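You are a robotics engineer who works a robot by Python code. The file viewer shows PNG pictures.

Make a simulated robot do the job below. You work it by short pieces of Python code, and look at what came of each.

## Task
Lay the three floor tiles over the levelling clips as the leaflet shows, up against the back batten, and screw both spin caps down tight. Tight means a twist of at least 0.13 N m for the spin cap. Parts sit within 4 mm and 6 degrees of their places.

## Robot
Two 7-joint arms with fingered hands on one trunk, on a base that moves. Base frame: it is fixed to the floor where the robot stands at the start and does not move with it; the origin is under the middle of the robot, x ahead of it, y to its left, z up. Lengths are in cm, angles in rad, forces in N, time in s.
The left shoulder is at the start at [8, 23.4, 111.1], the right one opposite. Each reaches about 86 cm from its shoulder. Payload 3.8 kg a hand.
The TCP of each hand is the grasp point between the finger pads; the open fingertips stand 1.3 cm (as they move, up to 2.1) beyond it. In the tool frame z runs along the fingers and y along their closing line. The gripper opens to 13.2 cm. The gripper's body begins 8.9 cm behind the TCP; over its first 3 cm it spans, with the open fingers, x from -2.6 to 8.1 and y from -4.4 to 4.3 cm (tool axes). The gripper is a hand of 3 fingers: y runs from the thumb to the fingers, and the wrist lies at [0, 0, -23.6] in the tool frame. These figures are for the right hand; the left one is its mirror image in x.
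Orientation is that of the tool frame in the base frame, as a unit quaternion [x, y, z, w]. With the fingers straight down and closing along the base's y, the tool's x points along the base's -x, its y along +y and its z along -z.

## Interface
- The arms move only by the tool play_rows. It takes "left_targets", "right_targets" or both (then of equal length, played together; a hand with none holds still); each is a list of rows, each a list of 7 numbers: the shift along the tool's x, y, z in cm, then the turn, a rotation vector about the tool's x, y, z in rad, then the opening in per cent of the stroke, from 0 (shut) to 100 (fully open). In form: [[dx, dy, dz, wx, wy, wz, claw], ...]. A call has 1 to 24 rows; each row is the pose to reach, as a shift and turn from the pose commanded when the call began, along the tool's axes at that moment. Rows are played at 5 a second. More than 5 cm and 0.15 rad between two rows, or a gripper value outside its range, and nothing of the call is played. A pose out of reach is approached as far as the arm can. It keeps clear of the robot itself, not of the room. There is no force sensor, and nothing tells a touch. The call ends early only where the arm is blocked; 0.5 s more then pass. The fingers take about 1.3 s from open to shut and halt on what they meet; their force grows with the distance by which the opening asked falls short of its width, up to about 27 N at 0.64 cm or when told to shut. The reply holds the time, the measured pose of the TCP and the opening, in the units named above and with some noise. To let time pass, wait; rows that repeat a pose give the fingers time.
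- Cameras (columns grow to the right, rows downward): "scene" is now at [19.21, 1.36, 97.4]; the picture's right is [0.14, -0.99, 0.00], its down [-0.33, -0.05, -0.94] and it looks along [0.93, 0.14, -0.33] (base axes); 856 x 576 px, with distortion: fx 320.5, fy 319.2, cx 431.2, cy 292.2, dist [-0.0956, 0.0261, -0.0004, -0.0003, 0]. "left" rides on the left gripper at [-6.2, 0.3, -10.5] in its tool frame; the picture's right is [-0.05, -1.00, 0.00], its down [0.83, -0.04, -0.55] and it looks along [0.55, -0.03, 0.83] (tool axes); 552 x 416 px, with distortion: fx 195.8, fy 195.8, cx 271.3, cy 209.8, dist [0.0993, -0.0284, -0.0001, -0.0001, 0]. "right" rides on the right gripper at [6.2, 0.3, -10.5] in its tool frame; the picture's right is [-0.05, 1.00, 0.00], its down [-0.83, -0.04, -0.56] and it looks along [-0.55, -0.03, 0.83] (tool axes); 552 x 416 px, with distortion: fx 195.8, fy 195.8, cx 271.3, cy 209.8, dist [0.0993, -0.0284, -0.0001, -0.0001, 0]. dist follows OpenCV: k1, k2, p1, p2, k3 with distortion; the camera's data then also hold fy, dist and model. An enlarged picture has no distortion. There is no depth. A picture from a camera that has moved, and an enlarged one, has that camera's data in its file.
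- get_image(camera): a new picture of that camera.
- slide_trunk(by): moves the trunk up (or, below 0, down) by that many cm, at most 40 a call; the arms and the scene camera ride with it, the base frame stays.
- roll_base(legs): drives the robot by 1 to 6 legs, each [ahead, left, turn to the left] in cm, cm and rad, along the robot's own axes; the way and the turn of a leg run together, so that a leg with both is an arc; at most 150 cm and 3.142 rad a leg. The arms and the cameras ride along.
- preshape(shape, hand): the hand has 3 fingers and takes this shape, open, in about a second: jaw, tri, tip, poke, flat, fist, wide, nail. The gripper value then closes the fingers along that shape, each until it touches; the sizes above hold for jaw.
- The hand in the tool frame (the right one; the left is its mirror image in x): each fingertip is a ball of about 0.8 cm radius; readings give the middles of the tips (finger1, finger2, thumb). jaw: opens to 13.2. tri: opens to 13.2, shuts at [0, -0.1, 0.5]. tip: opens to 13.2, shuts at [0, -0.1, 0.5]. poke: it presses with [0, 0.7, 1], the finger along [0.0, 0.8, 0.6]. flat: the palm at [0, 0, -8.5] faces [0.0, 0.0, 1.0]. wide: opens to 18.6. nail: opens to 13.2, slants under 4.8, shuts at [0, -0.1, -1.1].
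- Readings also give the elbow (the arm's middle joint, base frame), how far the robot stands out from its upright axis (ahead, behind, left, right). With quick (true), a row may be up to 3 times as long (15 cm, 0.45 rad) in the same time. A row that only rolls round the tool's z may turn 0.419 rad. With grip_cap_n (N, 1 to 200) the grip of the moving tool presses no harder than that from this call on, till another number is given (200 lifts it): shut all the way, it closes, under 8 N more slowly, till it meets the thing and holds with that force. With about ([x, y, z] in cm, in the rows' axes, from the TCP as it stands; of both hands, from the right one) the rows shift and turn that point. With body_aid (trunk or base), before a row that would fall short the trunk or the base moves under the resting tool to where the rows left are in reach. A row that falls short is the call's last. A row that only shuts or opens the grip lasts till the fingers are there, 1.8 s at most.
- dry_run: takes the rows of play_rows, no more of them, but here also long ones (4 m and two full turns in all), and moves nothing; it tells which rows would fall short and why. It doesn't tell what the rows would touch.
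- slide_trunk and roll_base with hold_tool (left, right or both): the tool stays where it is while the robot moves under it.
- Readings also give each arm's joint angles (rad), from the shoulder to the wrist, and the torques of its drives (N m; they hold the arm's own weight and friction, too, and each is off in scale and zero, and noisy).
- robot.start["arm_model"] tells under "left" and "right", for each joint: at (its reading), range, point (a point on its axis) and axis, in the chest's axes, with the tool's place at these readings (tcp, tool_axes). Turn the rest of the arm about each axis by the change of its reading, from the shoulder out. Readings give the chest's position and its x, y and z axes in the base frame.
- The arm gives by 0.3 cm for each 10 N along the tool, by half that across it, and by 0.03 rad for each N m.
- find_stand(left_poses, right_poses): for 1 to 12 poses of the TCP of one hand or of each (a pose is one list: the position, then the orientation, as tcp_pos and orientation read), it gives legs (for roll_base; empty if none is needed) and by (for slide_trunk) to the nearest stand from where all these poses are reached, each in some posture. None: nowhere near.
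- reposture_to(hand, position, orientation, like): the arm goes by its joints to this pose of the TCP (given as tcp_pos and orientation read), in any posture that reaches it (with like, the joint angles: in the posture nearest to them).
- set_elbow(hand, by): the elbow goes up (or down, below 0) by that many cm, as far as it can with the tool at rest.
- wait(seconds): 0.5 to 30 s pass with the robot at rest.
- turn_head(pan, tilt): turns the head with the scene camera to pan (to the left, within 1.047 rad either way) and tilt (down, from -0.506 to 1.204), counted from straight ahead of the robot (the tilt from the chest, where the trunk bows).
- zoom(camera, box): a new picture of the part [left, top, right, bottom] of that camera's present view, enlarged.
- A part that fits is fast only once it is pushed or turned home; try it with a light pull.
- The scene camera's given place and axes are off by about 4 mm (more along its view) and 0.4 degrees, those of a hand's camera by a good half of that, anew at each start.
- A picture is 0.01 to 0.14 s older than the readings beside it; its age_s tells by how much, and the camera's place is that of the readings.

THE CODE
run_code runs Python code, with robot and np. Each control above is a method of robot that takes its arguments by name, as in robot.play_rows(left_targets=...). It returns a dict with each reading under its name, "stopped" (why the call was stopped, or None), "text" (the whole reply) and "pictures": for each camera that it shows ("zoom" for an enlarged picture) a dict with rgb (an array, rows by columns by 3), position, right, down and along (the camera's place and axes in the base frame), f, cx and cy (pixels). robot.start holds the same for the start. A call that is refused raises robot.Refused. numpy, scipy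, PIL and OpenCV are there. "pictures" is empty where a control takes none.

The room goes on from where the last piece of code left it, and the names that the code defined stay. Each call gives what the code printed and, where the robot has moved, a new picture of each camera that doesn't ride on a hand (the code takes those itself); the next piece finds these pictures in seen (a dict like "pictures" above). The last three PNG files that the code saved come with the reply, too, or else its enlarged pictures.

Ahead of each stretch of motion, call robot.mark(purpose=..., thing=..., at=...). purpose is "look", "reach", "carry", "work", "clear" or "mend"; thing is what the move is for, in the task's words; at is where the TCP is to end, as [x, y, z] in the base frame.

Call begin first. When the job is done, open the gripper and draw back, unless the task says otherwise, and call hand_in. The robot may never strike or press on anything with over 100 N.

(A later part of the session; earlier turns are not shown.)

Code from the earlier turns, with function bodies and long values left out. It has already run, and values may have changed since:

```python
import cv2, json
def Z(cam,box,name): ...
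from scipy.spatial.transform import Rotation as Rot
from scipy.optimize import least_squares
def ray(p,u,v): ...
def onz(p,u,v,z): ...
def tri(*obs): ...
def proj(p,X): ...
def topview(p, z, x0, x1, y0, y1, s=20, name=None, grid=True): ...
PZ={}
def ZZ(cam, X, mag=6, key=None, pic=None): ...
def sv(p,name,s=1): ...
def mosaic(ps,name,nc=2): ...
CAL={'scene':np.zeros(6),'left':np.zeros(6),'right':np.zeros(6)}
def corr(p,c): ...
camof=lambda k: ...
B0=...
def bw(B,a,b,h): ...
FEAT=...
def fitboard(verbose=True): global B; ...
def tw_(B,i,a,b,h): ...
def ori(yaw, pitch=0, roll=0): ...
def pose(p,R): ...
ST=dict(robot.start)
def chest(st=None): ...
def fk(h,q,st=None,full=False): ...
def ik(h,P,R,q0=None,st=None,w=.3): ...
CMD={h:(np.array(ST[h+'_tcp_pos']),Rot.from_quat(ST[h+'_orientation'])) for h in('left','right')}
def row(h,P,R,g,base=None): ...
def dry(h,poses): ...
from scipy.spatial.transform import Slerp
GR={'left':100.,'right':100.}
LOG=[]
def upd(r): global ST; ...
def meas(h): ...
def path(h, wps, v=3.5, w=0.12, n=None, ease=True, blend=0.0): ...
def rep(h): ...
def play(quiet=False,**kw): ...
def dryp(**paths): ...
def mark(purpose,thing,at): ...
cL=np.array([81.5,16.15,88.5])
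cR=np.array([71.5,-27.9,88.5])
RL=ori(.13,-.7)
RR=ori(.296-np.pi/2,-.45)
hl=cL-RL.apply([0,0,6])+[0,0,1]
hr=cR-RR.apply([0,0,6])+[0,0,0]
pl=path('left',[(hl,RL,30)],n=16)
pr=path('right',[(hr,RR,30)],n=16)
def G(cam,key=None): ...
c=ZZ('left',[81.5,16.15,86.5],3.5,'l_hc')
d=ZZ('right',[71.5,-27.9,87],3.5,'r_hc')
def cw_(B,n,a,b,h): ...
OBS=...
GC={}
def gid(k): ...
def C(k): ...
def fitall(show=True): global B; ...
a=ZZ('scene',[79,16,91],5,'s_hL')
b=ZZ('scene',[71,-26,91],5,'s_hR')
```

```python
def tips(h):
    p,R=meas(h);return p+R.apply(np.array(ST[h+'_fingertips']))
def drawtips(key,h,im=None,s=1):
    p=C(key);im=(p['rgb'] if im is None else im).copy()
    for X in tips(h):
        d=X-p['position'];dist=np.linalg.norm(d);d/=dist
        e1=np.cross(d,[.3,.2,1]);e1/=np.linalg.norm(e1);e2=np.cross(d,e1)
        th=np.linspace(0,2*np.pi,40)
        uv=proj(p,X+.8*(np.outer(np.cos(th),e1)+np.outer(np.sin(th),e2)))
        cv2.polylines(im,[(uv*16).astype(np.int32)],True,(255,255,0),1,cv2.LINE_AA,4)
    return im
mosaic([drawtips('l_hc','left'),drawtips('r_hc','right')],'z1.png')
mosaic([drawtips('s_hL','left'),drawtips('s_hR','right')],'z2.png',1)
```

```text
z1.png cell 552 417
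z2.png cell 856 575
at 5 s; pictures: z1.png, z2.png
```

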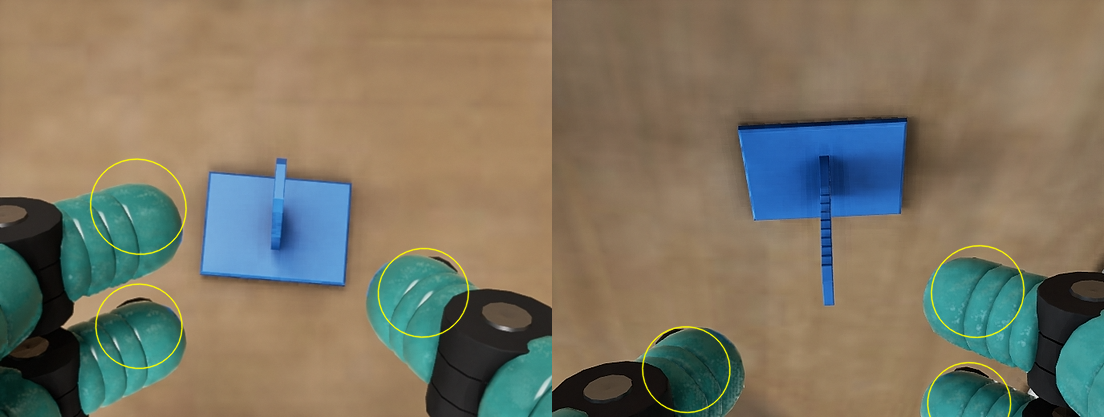

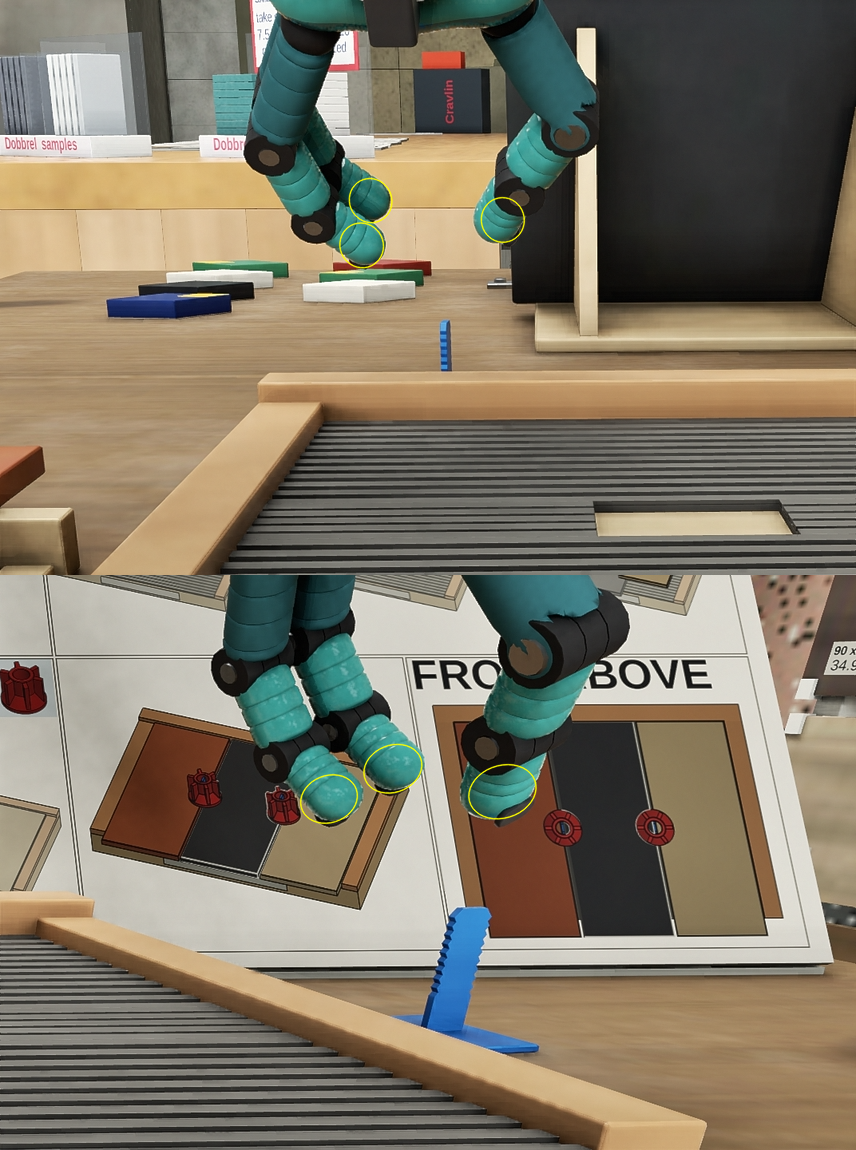

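```python
TIPOBS=[]
for k,h,off in(('l_hc','left',(-2,13)),('r_hc','right',(1,6))):
    T=tips(h);uv=proj(C(k),T).mean(0)+off
    TIPOBS.append((k,T,uv,3.5))
import inspect
def fitall(show=True):
    global B
    ks=list(B0);gs=sorted({gid(o[0]) for o in OBS});nk=len(ks)
    keys=sorted({o[0] for o in OBS})
    def res(x,sh=False):
        Bq=dict(zip(ks,x[:nk]));cal=dict(zip(['scene','left','right'],x[nk:nk+18].reshape(3,6)));gc=dict(zip(gs,x[nk+18:].reshape(-1,6)))
        r=[];F={}
        for k in keys:
            ob=[o for o in OBS if o[0]==k]
            for o in ob:
                if o[1] not in F: F[o[1]]=FEAT[o[1]](Bq)
            e=proj(corr(PZ[k],cal[camof(k)]+gc[gid(k)]),[F[o[1]] for o in ob])-np.array([o[2:4] for o in ob])
            if sh:
                for o,ee in zip(ob,e):
                    if np.abs(ee).max()>2.8: print(o,ee.round(1))
            r+=list(e.ravel()/1.5)
        for k,T,uv,sg in TIPOBS:
            e=proj(corr(PZ[k],cal[camof(k)]),T).mean(0)-uv
            if sh: print('tips',k,e.round(1))
            r+=list(e/sg)
        r+=list(cal['scene']/np.array([.3,.3,.5,.005,.005,.005]))
        for h in('left','right'): r+=list(cal[h]/np.array([.17,.17,.3,.003,.003,.003]))
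        for g in gs: r+=list(gc[g]/np.array([.06,.06,.06,.0015,.0015,.0015]))
        return np.array(r)
    x0=np.r_[[B.get(k,B0[k]) for k in ks],np.r_[CAL['scene'],CAL['left'],CAL['right']],np.concatenate([GC.get(g,np.zeros(6)) for g in gs])]
    s=least_squares(res,x0,loss='soft_l1',f_scale=2,x_scale='jac')
    res(s.x,True)
    B=dict(zip(ks,map(float,s.x[:nk])))
    for h,c in zip(['scene','left','right'],s.x[nk:nk+18].reshape(3,6)): CAL[h]=c
    for g,c in zip(gs,s.x[nk+18:].reshape(-1,6)): GC[g]=c
    sd=np.sqrt(np.diag(np.linalg.pinv(s.jac.T@s.jac)))
    if show: print(' '.join('%s=%.3f(%.2f)'%(k,B[k],e) for k,e in zip(ks,sd) if show is True or k in show));print({k:v.round(4).tolist() for k,v in CAL.items()})
fitall()
print({k:v.round(3).tolist() for k,v in GC.items()})
```

```text
('sFR', 'Rti', 457, 216) [3.3 0. ]
('sT1', 'T1BLt', 717, 72) [-2.9  0.5]
tips l_hc [-0.1 -2.9]
tips r_hc [-0.1 -1.2]
x=45.476(0.07) y=-2.907(0.06) z=84.913(0.13) yaw=0.173(0.00) wi=15.399(0.04) wo=17.365(0.05) hbase=3.055(0.02) hbed=3.330(0.02) hs=3.951(0.02) hb=4.543(0.04) D=22.978(0.08) Db=25.013(0.11) pa=10.504(0.03) pb=5.165(0.02) pha=1.670(0.01) phb=2.277(0.01) wb=17.314(0.05) tw=10.003(0.04) tl=25.119(0.11) th=0.794(0.02) rh=1.820(0.03) x1=50.874(0.10) y1=27.401(0.09) a1=0.192(0.00) x2=48.671(0.10) y2=40.051(0.12) a2=0.190(0.00) x3=46.432(0.11) y3=52.647(0.17) a3=0.149(0.00) cw=3.218(0.03) cl=4.409(0.03) ct=0.192(0.04) ch=4.493(0.04) cLx=81.465(0.11) cLy=16.050(0.07) cLa=0.101(0.01) cRx=71.527(0.08) cRy=-28.094(0.10) cRa=-1.279(0.01)
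{'scene': [0.0375, 0.2601, 0.5199, 0.0013, -0.0006, 0.0022], 'left': [0.0347, -0.2599, 0.0043, -0.0009, -0.0012, -0.0019], 'right': [-0.017, -0.1611, -0.3885, 0.0032, -0.0003, 0.0038]}
{('left', np.float64(49.67), np.float64(28.89), np.float64(117.52)): [0.002, 0.02, 0.002, -0.001, -0.0, -0.001], ('left', np.float64(75.57), np.float64(15.49), np.float64(105.95)): [0.004, -0.001, 0.002, 0.0, 0.0, 0.0], ('right', np.float64(36.68), np.float64(-9.35), np.float64(117.48)): [-0.004, 0.02, -0.009, 0.0, -0.0, 0.001], ('right', np.float64(68.0), np.float64(-15.53), np.float64(100.68)): [0.004, -0.019, -0.003, 0.0, 0.0, -0.0], ('scene', np.float64(19.21), np.float64(1.36), np.float64(97.4)): [0.001, 0.01, 0.007, 0.0, -0.0, 0.0]}
at 5 s; pictures: none, as the robot has not moved
```

```python
RL=ori(B['cLa'],-.68);RR=ori(B['cRa'],-.42)
gL=np.array([B['cLx'],B['cLy'],B['z']+2.95])-RL.apply([0,-.05,.45]);gR=np.array([B['cRx'],B['cRy'],B['z']+3.05])-RR.apply([0,-.05,.45])
pl=path('left',[(gL,RL,14)],n=7);pr=path('right',[(gR,RR,14)],n=7)
print(dryp(left=pl)[:60]);print(dryp(right=pr)[:60])
mark('reach','levelling clips',gR)
r=play(left=pl,right=pr)
print(ST['right_fingertips'],ST['left_fingertips'])
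c=ZZ('left',[B['cLx'],B['cLy'],87],3,'l_g');d=ZZ('right',[B['cRx'],B['cRy'],87],3,'r_g')
def clipmodel():
    a,b,t=1.6,2.2,.2;w=.62;s=.15;H=4.5
    P=[(-a,-b,t),(a,-b,t),(a,b,t),(-a,b,t),(-a,-b,t)]
    S1=[(-w,s,t),(-w,s,H-.25),(-w+.25,s,H),(w-.25,s,H),(w,s,H-.25),(w,s,t)]
    S2=[(x,-y,z) for x,y,z in S1]
    return [np.array(P),np.array(S1),np.array(S2)]
def draw(key,lines,im=None,col=(255,255,0)):
    p=C(key);im=(p['rgb'] if im is None else im).copy()
    for Ln in lines:
        Ln=np.array(Ln,float);Ln=np.concatenate([np.linspace(Ln[i],Ln[i+1],8) for i in range(len(Ln)-1)])
        cv2.polylines(im,[(np.clip(proj(p,Ln),-5000,5000)*16).astype(np.int32)],False,col,1,cv2.LINE_AA,4)
    return im
def clipl(P,R): return [np.array(P)+R.apply(x) for x in clipmodel()]
mosaic([draw('l_g',clipl([B['cLx'],B['cLy'],B['z']],Rot.from_euler('z',B['cLa'])),drawtips('l_g','left')),draw('r_g',clipl([B['cRx'],B['cRy'],B['z']],Rot.from_euler('z',B['cRa'])),drawtips('r_g','right'))],'z1.png')
e=ZZ('scene',[71.5,-28,88],6,'s_gR');sv(drawtips('s_gR','right'),'z2.png')
```

```text
every row is in reach
left fingertips at the last pose, as n
every row is in reach
right fingertips at the last pose, as 
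left tcp [81.16 15.99 88.01] err [-0.02 -0.08 -0.2 ] [ 0.001 -0.004  0.003] gap 1.68 q [1.841, 0.628, -1.318, 0.812, -2.072, 0.986, -0.716]
right tcp [ 71.51 -27.71  88.37] err [-0.01  0.19 -0.  ] [ 0.003 -0.001  0.   ] gap 1.61 q [1.946, 0.63, -1.48, 0.614, 1.328, -1.541, 0.127]
[[1.24, 1.36, 0.47], [-1.2, 1.46, 0.41], [-0.01, -1.31, 0.22]] [[-1.18, 1.46, 0.43], [1.19, 1.52, 0.4], [-0.02, -1.34, 0.35]]
z1.png cell 552 417
at 7 s; pictures: scene, z1.png, z2.png
```

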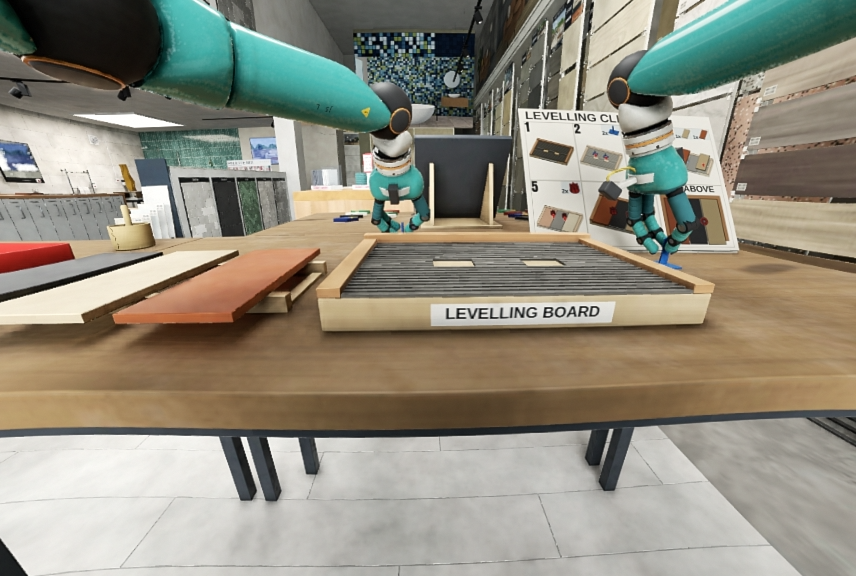

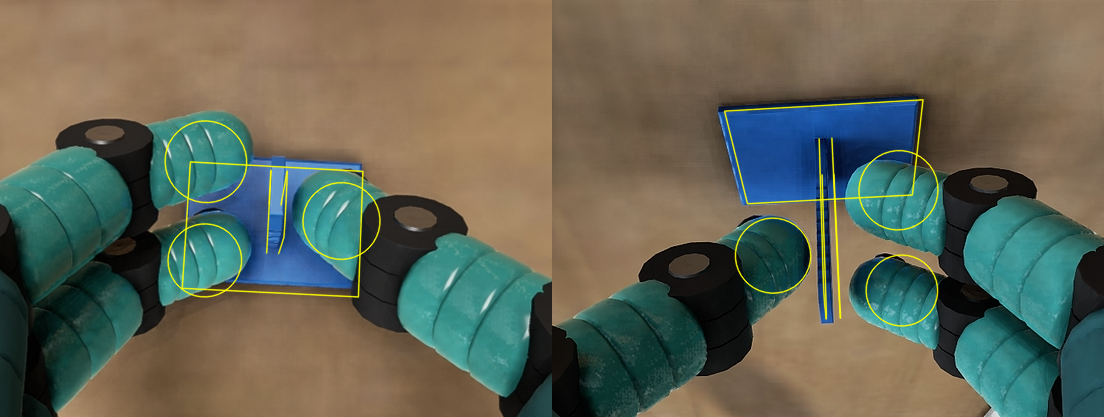

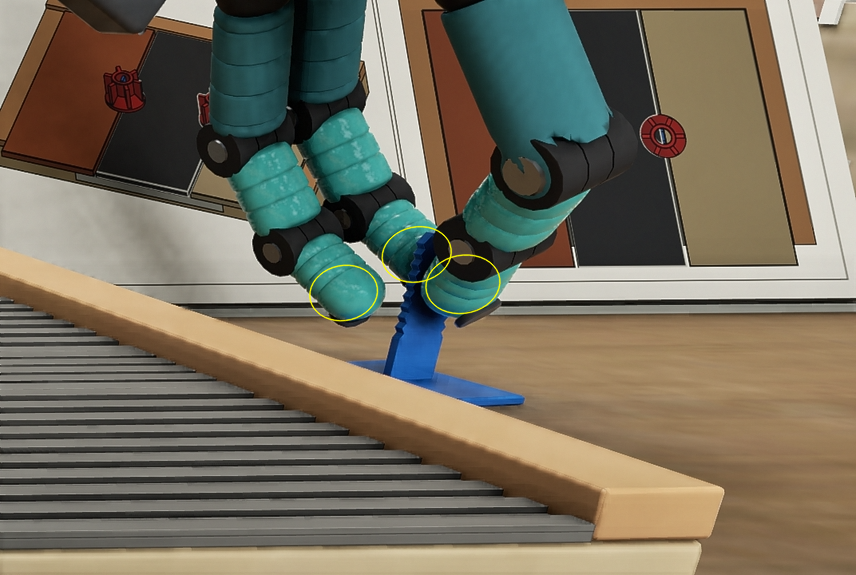

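```python
OBS+=[('l_g','cLBRt',363,164),('l_g','cLFRt',357,289),('r_g','cRFRt',167,108),('r_g','cRFLt',370,99),('r_g','cRBRt',190,205)]
fitall(['z','cLx','cLy','cLa','cRx','cRy','cRa'])
def truepose(key,h):
    # tool pose that goes with a hand picture, after its group correction
    p=PZ[key];a=corr(p,CAL[h]);b=C(key)
    Ma=np.stack([a['right'],a['down'],a['along']],1);Mb=np.stack([b['right'],b['down'],b['along']],1)
    D=Rot.from_matrix(Mb@Ma.T);P,R=meas(h)
    return b['position']+D.apply(P-a['position']),D*R
for key,h,n in(('l_g','left','cL'),('r_g','right','cR')):
    P,R=truepose(key,h);T=P+R.apply(np.array(ST[h+'_fingertips']))
    print(h,Rot.from_euler('z',-B[n+'a']).apply(T-[B[n+'x'],B[n+'y'],B['z']]).round(2))
```

```text
('sFR', 'Rti', 457, 216) [ 3.3 -0. ]
('sT1', 'T1BLt', 717, 72) [-3.   0.4]
tips l_hc [-0.4 -2.7]
tips r_hc [-0.7 -0.9]
z=84.957(0.12) cLx=81.559(0.09) cLy=16.066(0.07) cLa=0.101(0.01) cRx=71.489(0.07) cRy=-28.047(0.09) cRa=-1.284(0.01)
{'scene': [0.0201, 0.219, 0.5468, 0.0013, -0.0004, 0.0024], 'left': [0.0489, -0.2559, -0.0338, -0.0005, -0.0017, -0.0017], 'right': [-0.0075, -0.1687, -0.3635, 0.0032, -0.0001, 0.0042]}
left [[ 0.7   1.42  3.46]
 [-1.15  1.48  1.99]
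 [-0.24 -1.38  2.79]]
right [[-1.24  1.51  2.45]
 [ 0.97  1.62  3.5 ]
 [-0.19 -1.16  3.18]]
at 7 s; pictures: none, as the robot has not moved
```

```python
gL=CMD['left'][0]+Rot.from_euler('z',B['cLa']).apply([.22,.04,.1]);gR=CMD['right'][0]+Rot.from_euler('z',B['cRa']).apply([.15,-.1,0])
r=play(left=[(gL,RL,14),(gL,RL,14),(gL,RL,0)],right=[(gR,RR,14),(gR,RR,14),(gR,RR,0)],grip_cap_n=7)
print(ST['right_fingertips'],ST['left_fingertips'])
c=ZZ('left',[B['cLx'],B['cLy'],87],3,'l_g2');d=ZZ('right',[B['cRx'],B['cRy'],87],3,'r_g2')
mosaic([draw('l_g2',clipl([B['cLx'],B['cLy'],B['z']],Rot.from_euler('z',B['cLa']))),draw('r_g2',clipl([B['cRx'],B['cRy'],B['z']],Rot.from_euler('z',B['cRa'])))],'z1.png')
e=ZZ('scene',[71.5,-28,88],6,'s_gR2');sv(e,'z2.png')
```

```text
left tcp [81.45 16.14 88.22] err [ 0.06  0.01 -0.09] [ 0.001 -0.004  0.003] gap 0.0 q [1.847, 0.621, -1.316, 0.794, -2.065, 0.986, -0.73]
right tcp [ 71.59 -27.95  88.34] err [ 0.12  0.13 -0.03] [ 0.003 -0.002 -0.002] gap 0.01 q [1.946, 0.632, -1.48, 0.611, 1.328, -1.539, 0.122]
[[1.22, 0.67, 0.52], [-1.14, 0.55, 0.42], [0.03, -0.54, 0.26]] [[-1.24, 0.48, 0.33], [1.2, 0.65, 0.53], [-0.04, -0.74, 0.32]]
z1.png cell 552 417
at 9 s; pictures: scene, z1.png, z2.png
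```

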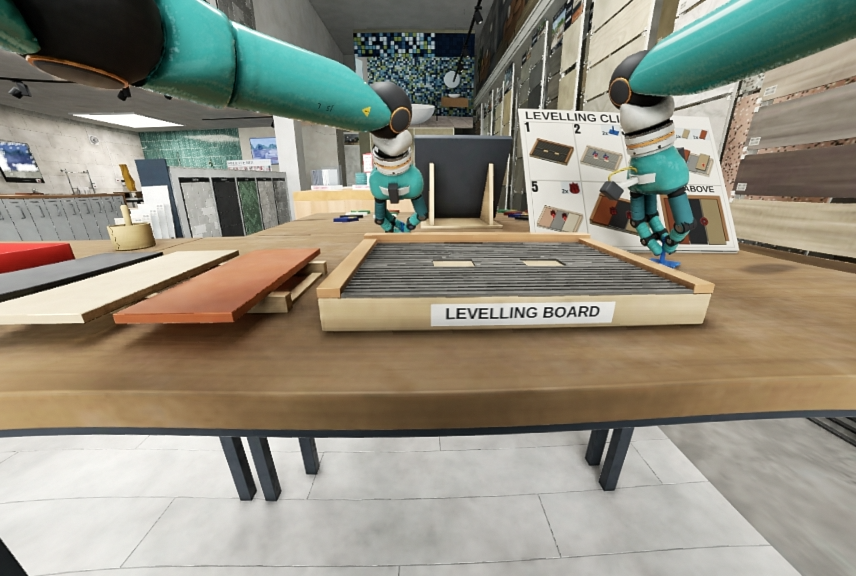

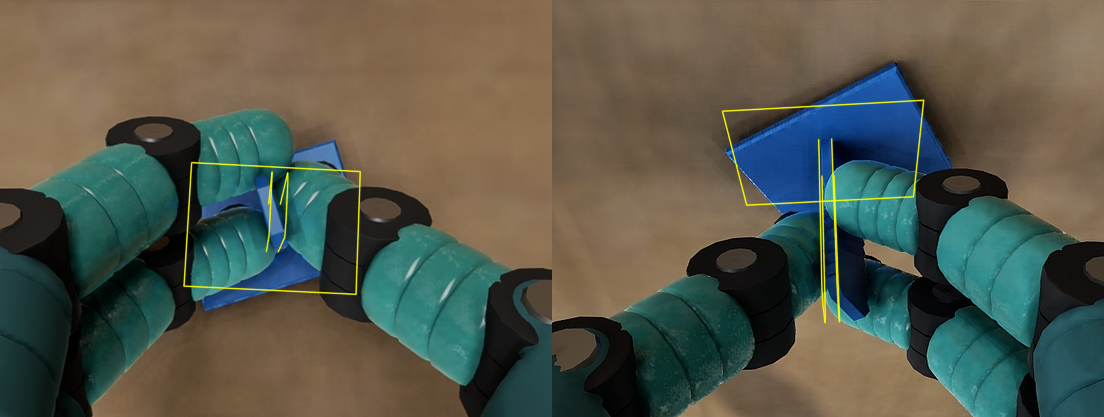

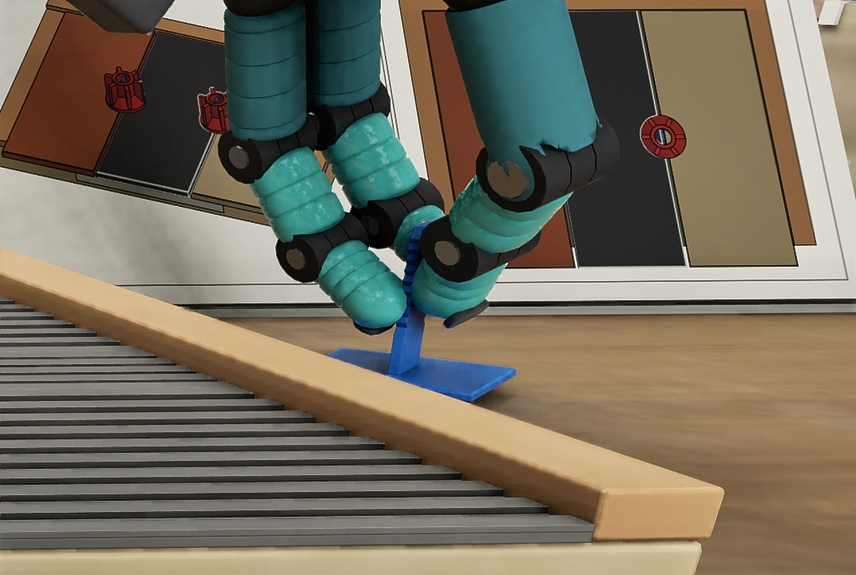

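```python
mark('carry','levelling clips',bw(B,10.5,-5.16,6.1))
pl=path('left',[(gL+[-.8,0,3],RL,0)],n=5);pr=path('right',[(gR+[-.3,0,3],RR,0)],n=5)
r=play(left=pl,right=pr)
print(ST['right_fingertips'],ST['left_fingertips'])
c=ZZ('left',meas('left')[0]+[0,0,-2],3.5,'l_u');d=ZZ('right',meas('right')[0]+[0,0,-1.5],3,'r_u')
mosaic([c,d],'z1.png')
e=ZZ('scene',meas('right')[0]+[0,0,-1],6,'s_uR');f=ZZ('scene',meas('left')[0]+[0,0,-1],6,'s_uL');mosaic([e,f],'z2.png',1)
```

```text
left tcp [80.65 16.12 91.24] err [ 0.06 -0.01 -0.07] [ 0.001 -0.004  0.003] gap 0.0 q [1.878, 0.677, -1.309, 0.887, -2.058, 1.045, -0.702]
right tcp [ 71.12 -27.91  91.37] err [-0.05  0.17 -0.  ] [ 0.003 -0.001  0.   ] gap 0.01 q [1.997, 0.661, -1.515, 0.644, 1.372, -1.573, 0.122]
[[1.22, 0.67, 0.52], [-1.21, 0.57, 0.48], [0.0, -0.54, 0.46]] [[-1.24, 0.42, 0.39], [1.29, 0.49, 0.47], [-0.02, -0.5, 0.34]]
z1.png cell 552 417
z2.png cell 856 575
at 11 s; pictures: scene, z1.png, z2.png
```

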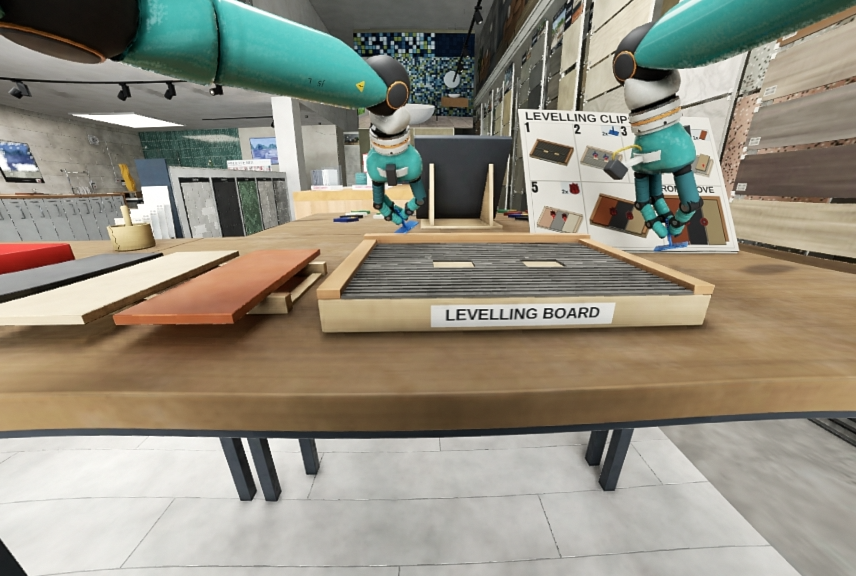

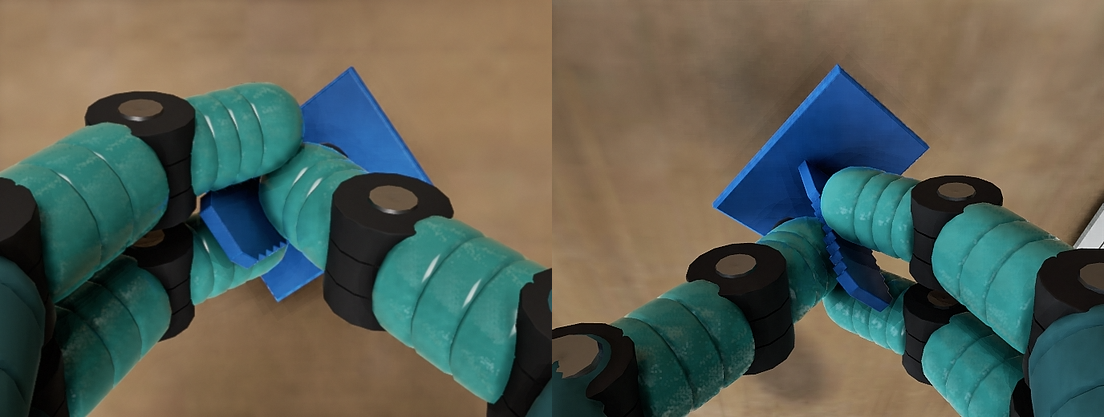

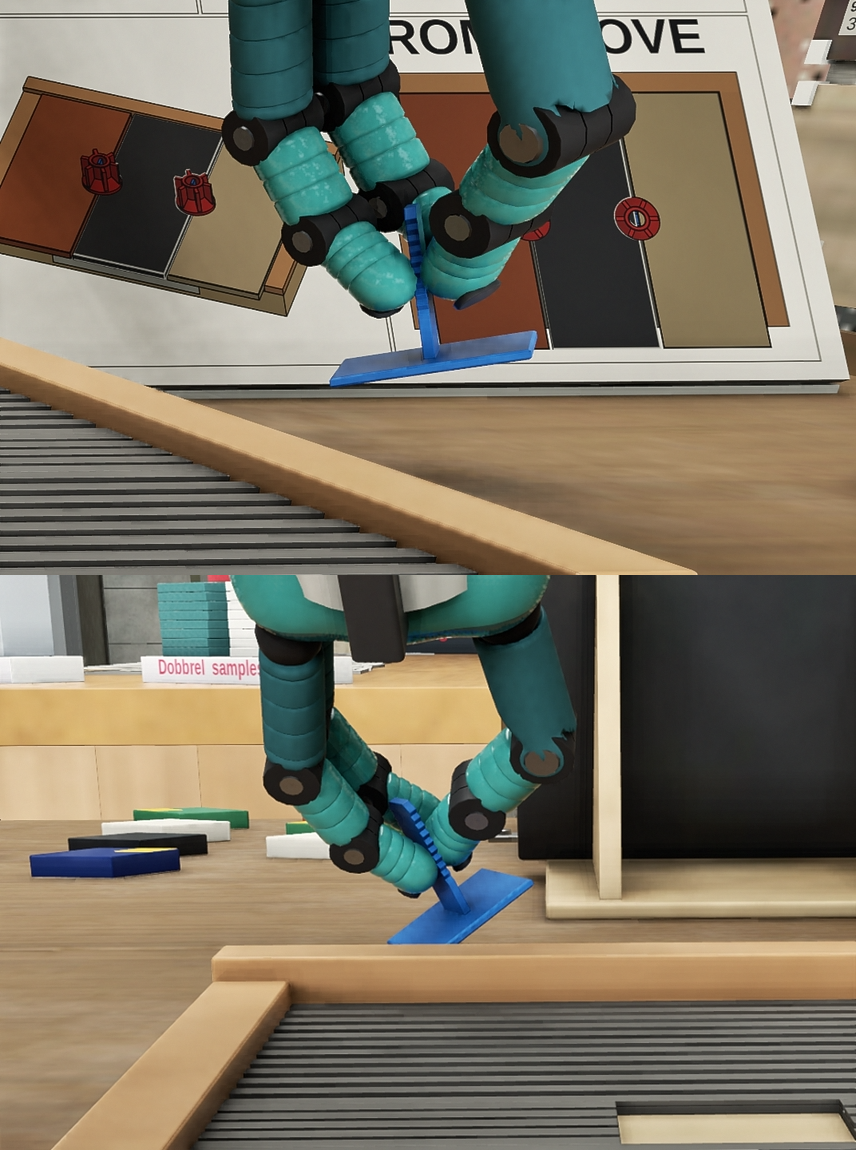

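```python
from scipy.spatial import ConvexHull
def clipparts():
    a,b,t=1.6,2.2,.2;w=.6;s=.1;H=4.5
    base=np.array([(x,y,z) for x in(-a,a) for y in(-b,b) for z in(0,t)])
    stem=np.array([(x,y,z) for y in(-s,s) for x,z in((-w,t),(w,t),(-w,H-.25),(w,H-.25),(-w+.22,H),(w-.22,H))])
    return [base,stem]
def sdist(uv,pts):
    h=ConvexHull(uv);return (pts@h.equations[:,:2].T+h.equations[:,2]).max(1)
def bluepts(rgb,roi=None,minarea=150):
    im=cv2.resize(cv2.GaussianBlur(rgb,(0,0),.6),None,fx=2,fy=2,interpolation=cv2.INTER_CUBIC)
    hsv=cv2.cvtColor(im,cv2.COLOR_RGB2HSV).astype(int);H,S,V=hsv[...,0]*2,hsv[...,1]/255,hsv[...,2]
    m=((H>202)&(H<245)&(S>.36)&(V>30)).astype(np.uint8)
    hand=(((H>150)&(H<=200)&(S>.3))|((V<62)&(m==0)&(S<.45))).astype(np.uint8)
    hand=cv2.morphologyEx(hand,cv2.MORPH_OPEN,np.ones((7,7),np.uint8));hand=cv2.dilate(hand,np.ones((17,17),np.uint8))
    m=cv2.morphologyEx(m,cv2.MORPH_OPEN,np.ones((5,5),np.uint8));m=cv2.morphologyEx(m,cv2.MORPH_CLOSE,np.ones((5,5),np.uint8))
    cs,_=cv2.findContours(m,cv2.RETR_EXTERNAL,cv2.CHAIN_APPROX_NONE)
    cs=[c[::4,0] for c in cs if cv2.contourArea(c)>minarea*4]
    if not cs: return np.zeros((0,2)),np.zeros(0,bool)
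    P=np.concatenate(cs);free=hand[P[:,1],P[:,0]]==0
    free&=(P[:,0]>3)&(P[:,1]>3)&(P[:,0]<m.shape[1]-4)&(P[:,1]<m.shape[0]-4)
    return (P+.5)/2-.5,free
def fitclip(keys,P0,R0,gate=40,shift=True,prior=None,name=None,extra=None):
    parts=clipparts();data=[]
    def sd(p,P,R,pts): return np.min([sdist(proj(p,P+R.apply(x)),pts) for x in parts],0)
    for k in keys:
        p=C(k);pts,free=bluepts(p['rgb']);ok=np.abs(sd(p,P0,R0,pts))<gate;data.append((k,p,pts[ok],free[ok]))
    def res(x):
        P=P0+x[:3];R=Rot.from_rotvec(x[3:6])*R0;r=[]
        for i,(k,p,pts,free) in enumerate(data):
            d=sd(p,P+(x[6+3*(i-1):9+3*(i-1)] if i else 0),R,pts)+.25
            r.append(np.where(free,d,np.maximum(d,0))*.5)
        r.append(x[6:]/(.08 if shift else .002))
        r.append(x[:6]/(np.array([3,3,3,2,2,2]) if prior is None else np.array(prior)))
        return np.concatenate(r)
    x=np.zeros(6+3*(len(keys)-1))
    for fs in(4,1,.5): s=least_squares(res,x,loss='soft_l1' if fs>1 else 'cauchy',f_scale=fs,x_scale=np.r_[1,1,1,.3,.3,.3,np.ones(len(x)-6)]);x=s.x
    P=P0+x[:3];R=Rot.from_rotvec(x[3:6])*R0
    print('med res',np.median(np.abs(s.fun[s.fun!=0])*2).round(2),'view shifts',x[6:].round(2))
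    ims=[]
    for i,(k,p,pts,free) in enumerate(data):
        im=p['rgb'].copy()
        for X in parts:
            uv=proj(p,P+(x[6+3*(i-1):9+3*(i-1)] if i else 0)+R.apply(X));uv=uv[ConvexHull(uv).vertices]
            cv2.polylines(im,[(uv*16).astype(np.int32)],True,(255,255,0),1,cv2.LINE_AA,4)
        for q in pts[free].round().astype(int): im[q[1],q[0]]=(255,0,0)
        ims.append(im)
    if name: mosaic(ims,name,len(ims))
    return P,R
INH={}
for h,n,keys,ang,name in(('right','cR',['r_u','s_uR'],-.75,'z1.png'),('left','cL',['l_u','s_uL'],-.8,'z2.png')):
    P,R=meas(h);ctr=P+R.apply([0,0,.45])
    Rc=Rot.from_rotvec(R.apply([0,0,ang]))*Rot.from_euler('z',B[n+'a'])
    Pc=ctr-Rc.apply([0,0,3.0])
    Pc,Rc=fitclip(keys,Pc,Rc,gate=70,name=name)
    INH[h]=(R.inv().apply(Pc-P),R.inv()*Rc)
    print(h,Pc.round(2),Rc.as_euler('ZYX').round(3),'in hand',INH[h][0].round(2),INH[h][1].as_matrix().round(2).tolist())
    print('tips in clip frame',Rc.inv().apply(tips(h)-Pc).round(2).tolist())
```

```text
med res 0.43 view shifts [-0.01 -0.01  0.08]
z1.png cell 856 575
right [ 71.09 -28.45  88.05] [-0.562 -0.023 -0.308] in hand [ 0.88 -0.19  3.23] [[-0.7, 0.69, -0.19], [0.66, 0.72, 0.22], [0.29, 0.03, -0.96]]
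tips in clip frame [[-0.44, 0.78, 2.72], [1.17, -0.97, 3.2], [-0.41, -0.94, 2.75]]
med res 0.32 view shifts [ 0.02 -0.06 -0.17]
z2.png cell 856 575
left [81.5  15.36 88.53] [ 0.739 -0.02  -0.526] in hand [ 1.12 -0.85  2.59] [[-0.64, 0.71, -0.31], [0.59, 0.7, 0.39], [0.49, 0.07, -0.87]]
tips in clip frame [[1.17, -0.94, 3.12], [-0.36, 0.91, 2.31], [-0.18, -0.72, 2.43]]
at 11 s; pictures: z1.png, z2.png
```

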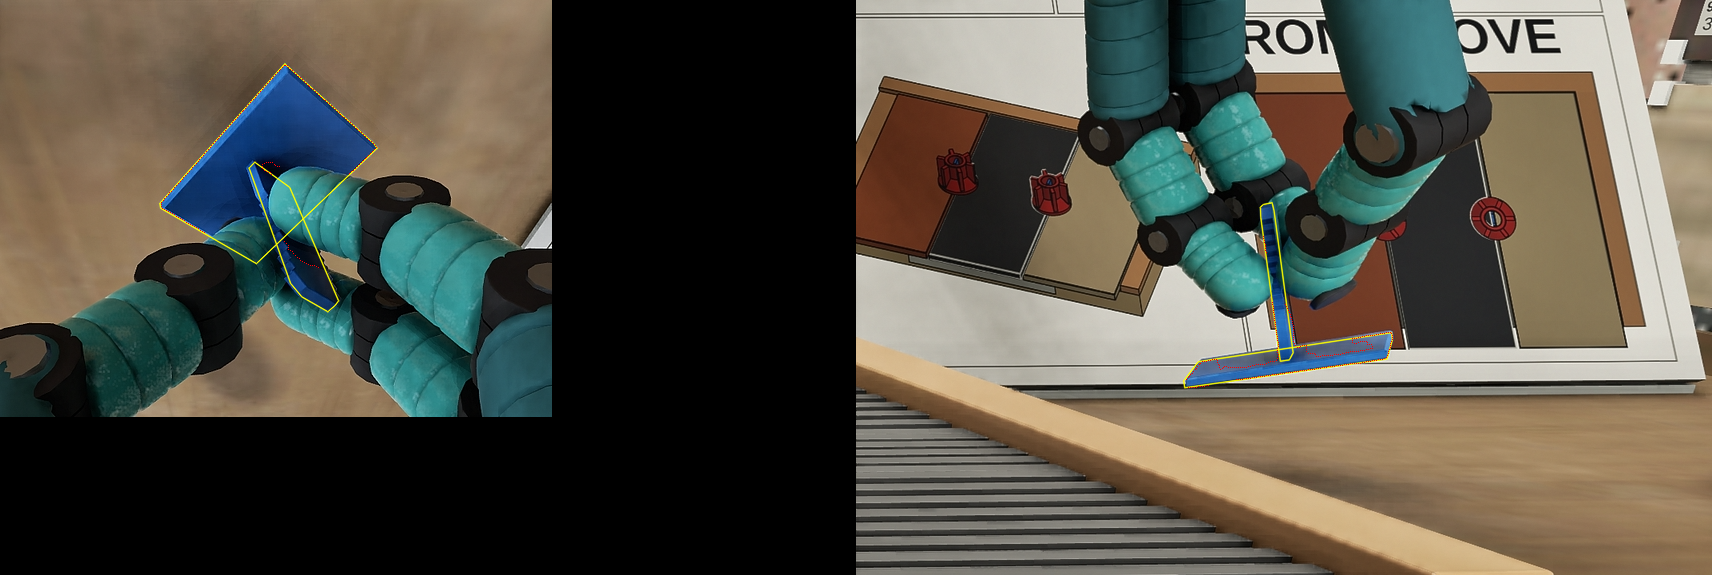

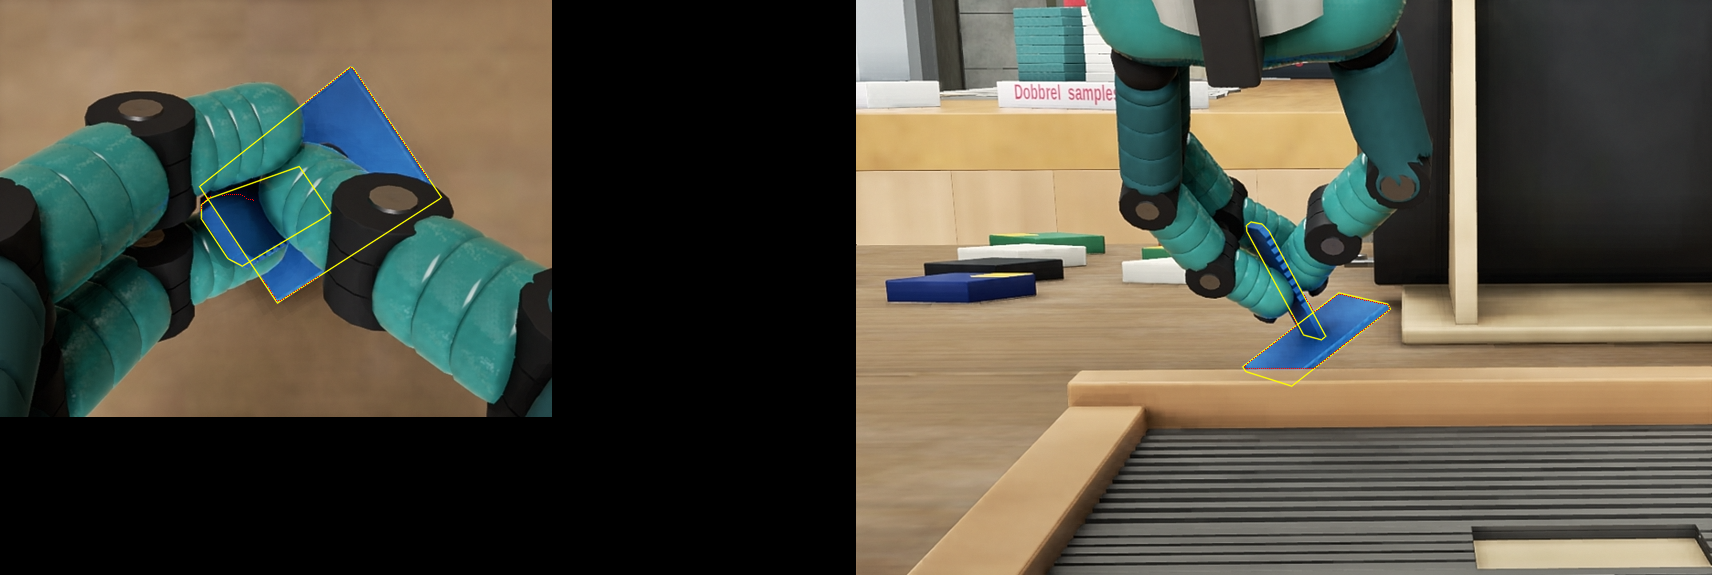

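```python
def RB(): return Rot.from_euler('z',B['yaw'])
def toolfor(h,Pc,Rc):
    R=Rc*INH[h][1].inv();return np.array(Pc)-R.apply(INH[h][0]),R
def inB(X): return RB().inv().apply(np.array(X)-[B['x'],B['y'],B['z']])
pkR=bw(B,B['pa'],-B['pb'],B['hbase']);pkL=bw(B,B['pa'],B['pb'],B['hbase'])
for h,pk in(('right',pkR),('left',pkL)):
    P,R=toolfor(h,pk,RB());print(h,P.round(1),R.as_matrix().round(2).tolist(),'wrist',(P+R.apply([0,0,-23.6])).round(1),'cam',(P+R.apply([6.2 if h=='right' else -6.2,.3,-10.5])).round(1),ik(h,P,R))
PR,RRp=toolfor('right',pkR+[0,0,1.3],RB());PL,RLp=toolfor('left',pkL+RB().apply([0,11,5.5]),RB())
pr=path('right',[(CMD['right'][0]+[-2,2,4],Slerp([0,1],Rot.concatenate([RR,RRp]))(.15),0),(PR+[3,-4,3],Slerp([0,1],Rot.concatenate([RR,RRp]))(.85),0),(PR,RRp,0)],v=2.6,w=.1,blend=1.2)
pl=path('left',[(CMD['left'][0]+[-2,0,4.5],Slerp([0,1],Rot.concatenate([RL,RLp]))(.15),0),(PL,RLp,0)],n=len(pr),blend=1.)
print(len(pr),dryp(right=pr,left=pl))
print([round(float((p+R.apply(INH['right'][0]))[2]),1) for p,R,g in pr]);print([(p+R.apply(INH['left'][0])).round(1).tolist() for p,R,g in pl])
```

```text
right [56.6 -6.8 91.3] [[-0.81, 0.52, 0.28], [0.56, 0.82, 0.07], [-0.19, 0.22, -0.96]] wrist [ 50.1  -8.5 113.9] cam [ 48.9  -3.8 100.3] (array([ 1.94,  0.91, -1.33,  1.73,  1.43, -1.38,  0.29]), 0.01)
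left [54.9  3.6 90.9] [[-0.75, 0.46, 0.47], [0.59, 0.79, 0.15], [-0.31, 0.39, -0.87]] wrist [ 43.7  -0.  111.4] cam [ 54.7  -1.4 102. ] (array([ 2.05,  0.72, -1.47,  1.82, -1.95,  1.56, -0.6 ]), 0.01)
14 every row is in reach
left fingertips at the last pose, as now bent (base frame): [[54.4, 14.0, 96.5], [52.7, 15.5, 95.7], [53.0, 14.0, 95.9]]
right fingertips at the last pose, as now bent (base frame): [[56.1, -5.3, 92.0], [58.0, -6.8, 92.5], [56.5, -7.0, 92.1]]
[88.4, 89.5, 91.0, 91.9, 92.1, 92.1, 92.1, 92.2, 92.2, 92.0, 91.3, 90.2, 89.5, 89.3]
[[81.2, 15.4, 89.0], [80.6, 15.4, 90.3], [79.1, 15.4, 91.9], [76.9, 15.4, 92.9], [74.2, 15.3, 93.1], [71.4, 15.3, 93.1], [68.6, 15.2, 93.2], [65.8, 15.1, 93.2], [63.0, 15.0, 93.3], [60.3, 15.0, 93.3], [57.5, 14.9, 93.4], [55.0, 14.9, 93.5], [53.6, 14.8, 93.5], [53.1, 14.8, 93.5]]
at 11 s; pictures: scene
```

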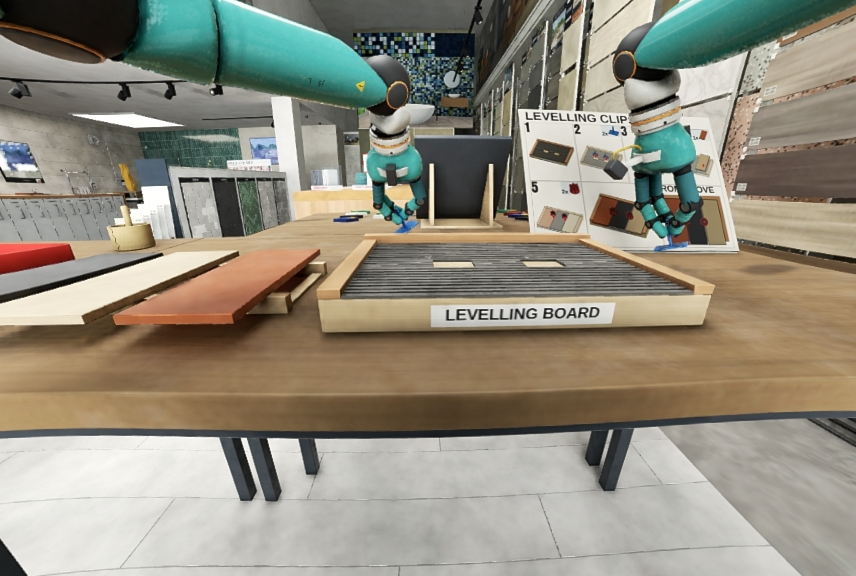

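```python
mark('carry','levelling clips',PR)
r=play(left=pl,right=pr)
def clipnow(h):
    P,R=meas(h);return P+R.apply(INH[h][0]),R*INH[h][1]
def pocketl(sg,h=None):
    h=B['hbed'] if h is None else h
    return [np.array([bw(B,B['pa']+sa*B['pha'],sg*B['pb']+sb*B['phb'],h) for sa,sb in((-1,-1),(-1,1),(1,1),(1,-1),(-1,-1))])]
Pc,Rc=clipnow('right')
a=ZZ('right',Pc+[0,0,-.3],3.2,'r_p1');b=ZZ('scene',Pc+[0,0,.5],6,'s_p1');c=ZZ('left',Pc,5,'l_p1')
Pc,Rc=fitclip(['r_p1','s_p1'],Pc,Rc,gate=25,name='z1.png')
print(inB(Pc).round(2),(RB().inv()*Rc).as_rotvec().round(3),'pocket',B['pa'],-B['pb'])
mosaic([a,draw('r_p1',pocketl(-1)),c,draw('l_p1',pocketl(-1))],'z2.png')
sv(b,'z3.png')
```

```text
left tcp [53.01 14.36 96.51] err [-0.05 -0.08  0.08] [-0.002 -0.003  0.008] gap 0.0 q [2.04, 1.089, -1.347, 2.079, -1.871, 1.609, -0.721]
right tcp [56.61 -6.55 92.65] err [-0.01  0.2   0.03] [ 0.006  0.003 -0.002] gap 0.01 q [1.997, 0.925, -1.351, 1.724, 1.478, -1.372, 0.283]
med res 0.53 view shifts [-0.64  0.15  0.06]
z1.png cell 856 575
[10.35 -5.05  4.59] [ 0.    -0.015  0.018] pocket 10.49404254641676 -5.158604001457973
z2.png cell 552 417
at 14 s; pictures: scene, z1.png, z2.png, z3.png
```

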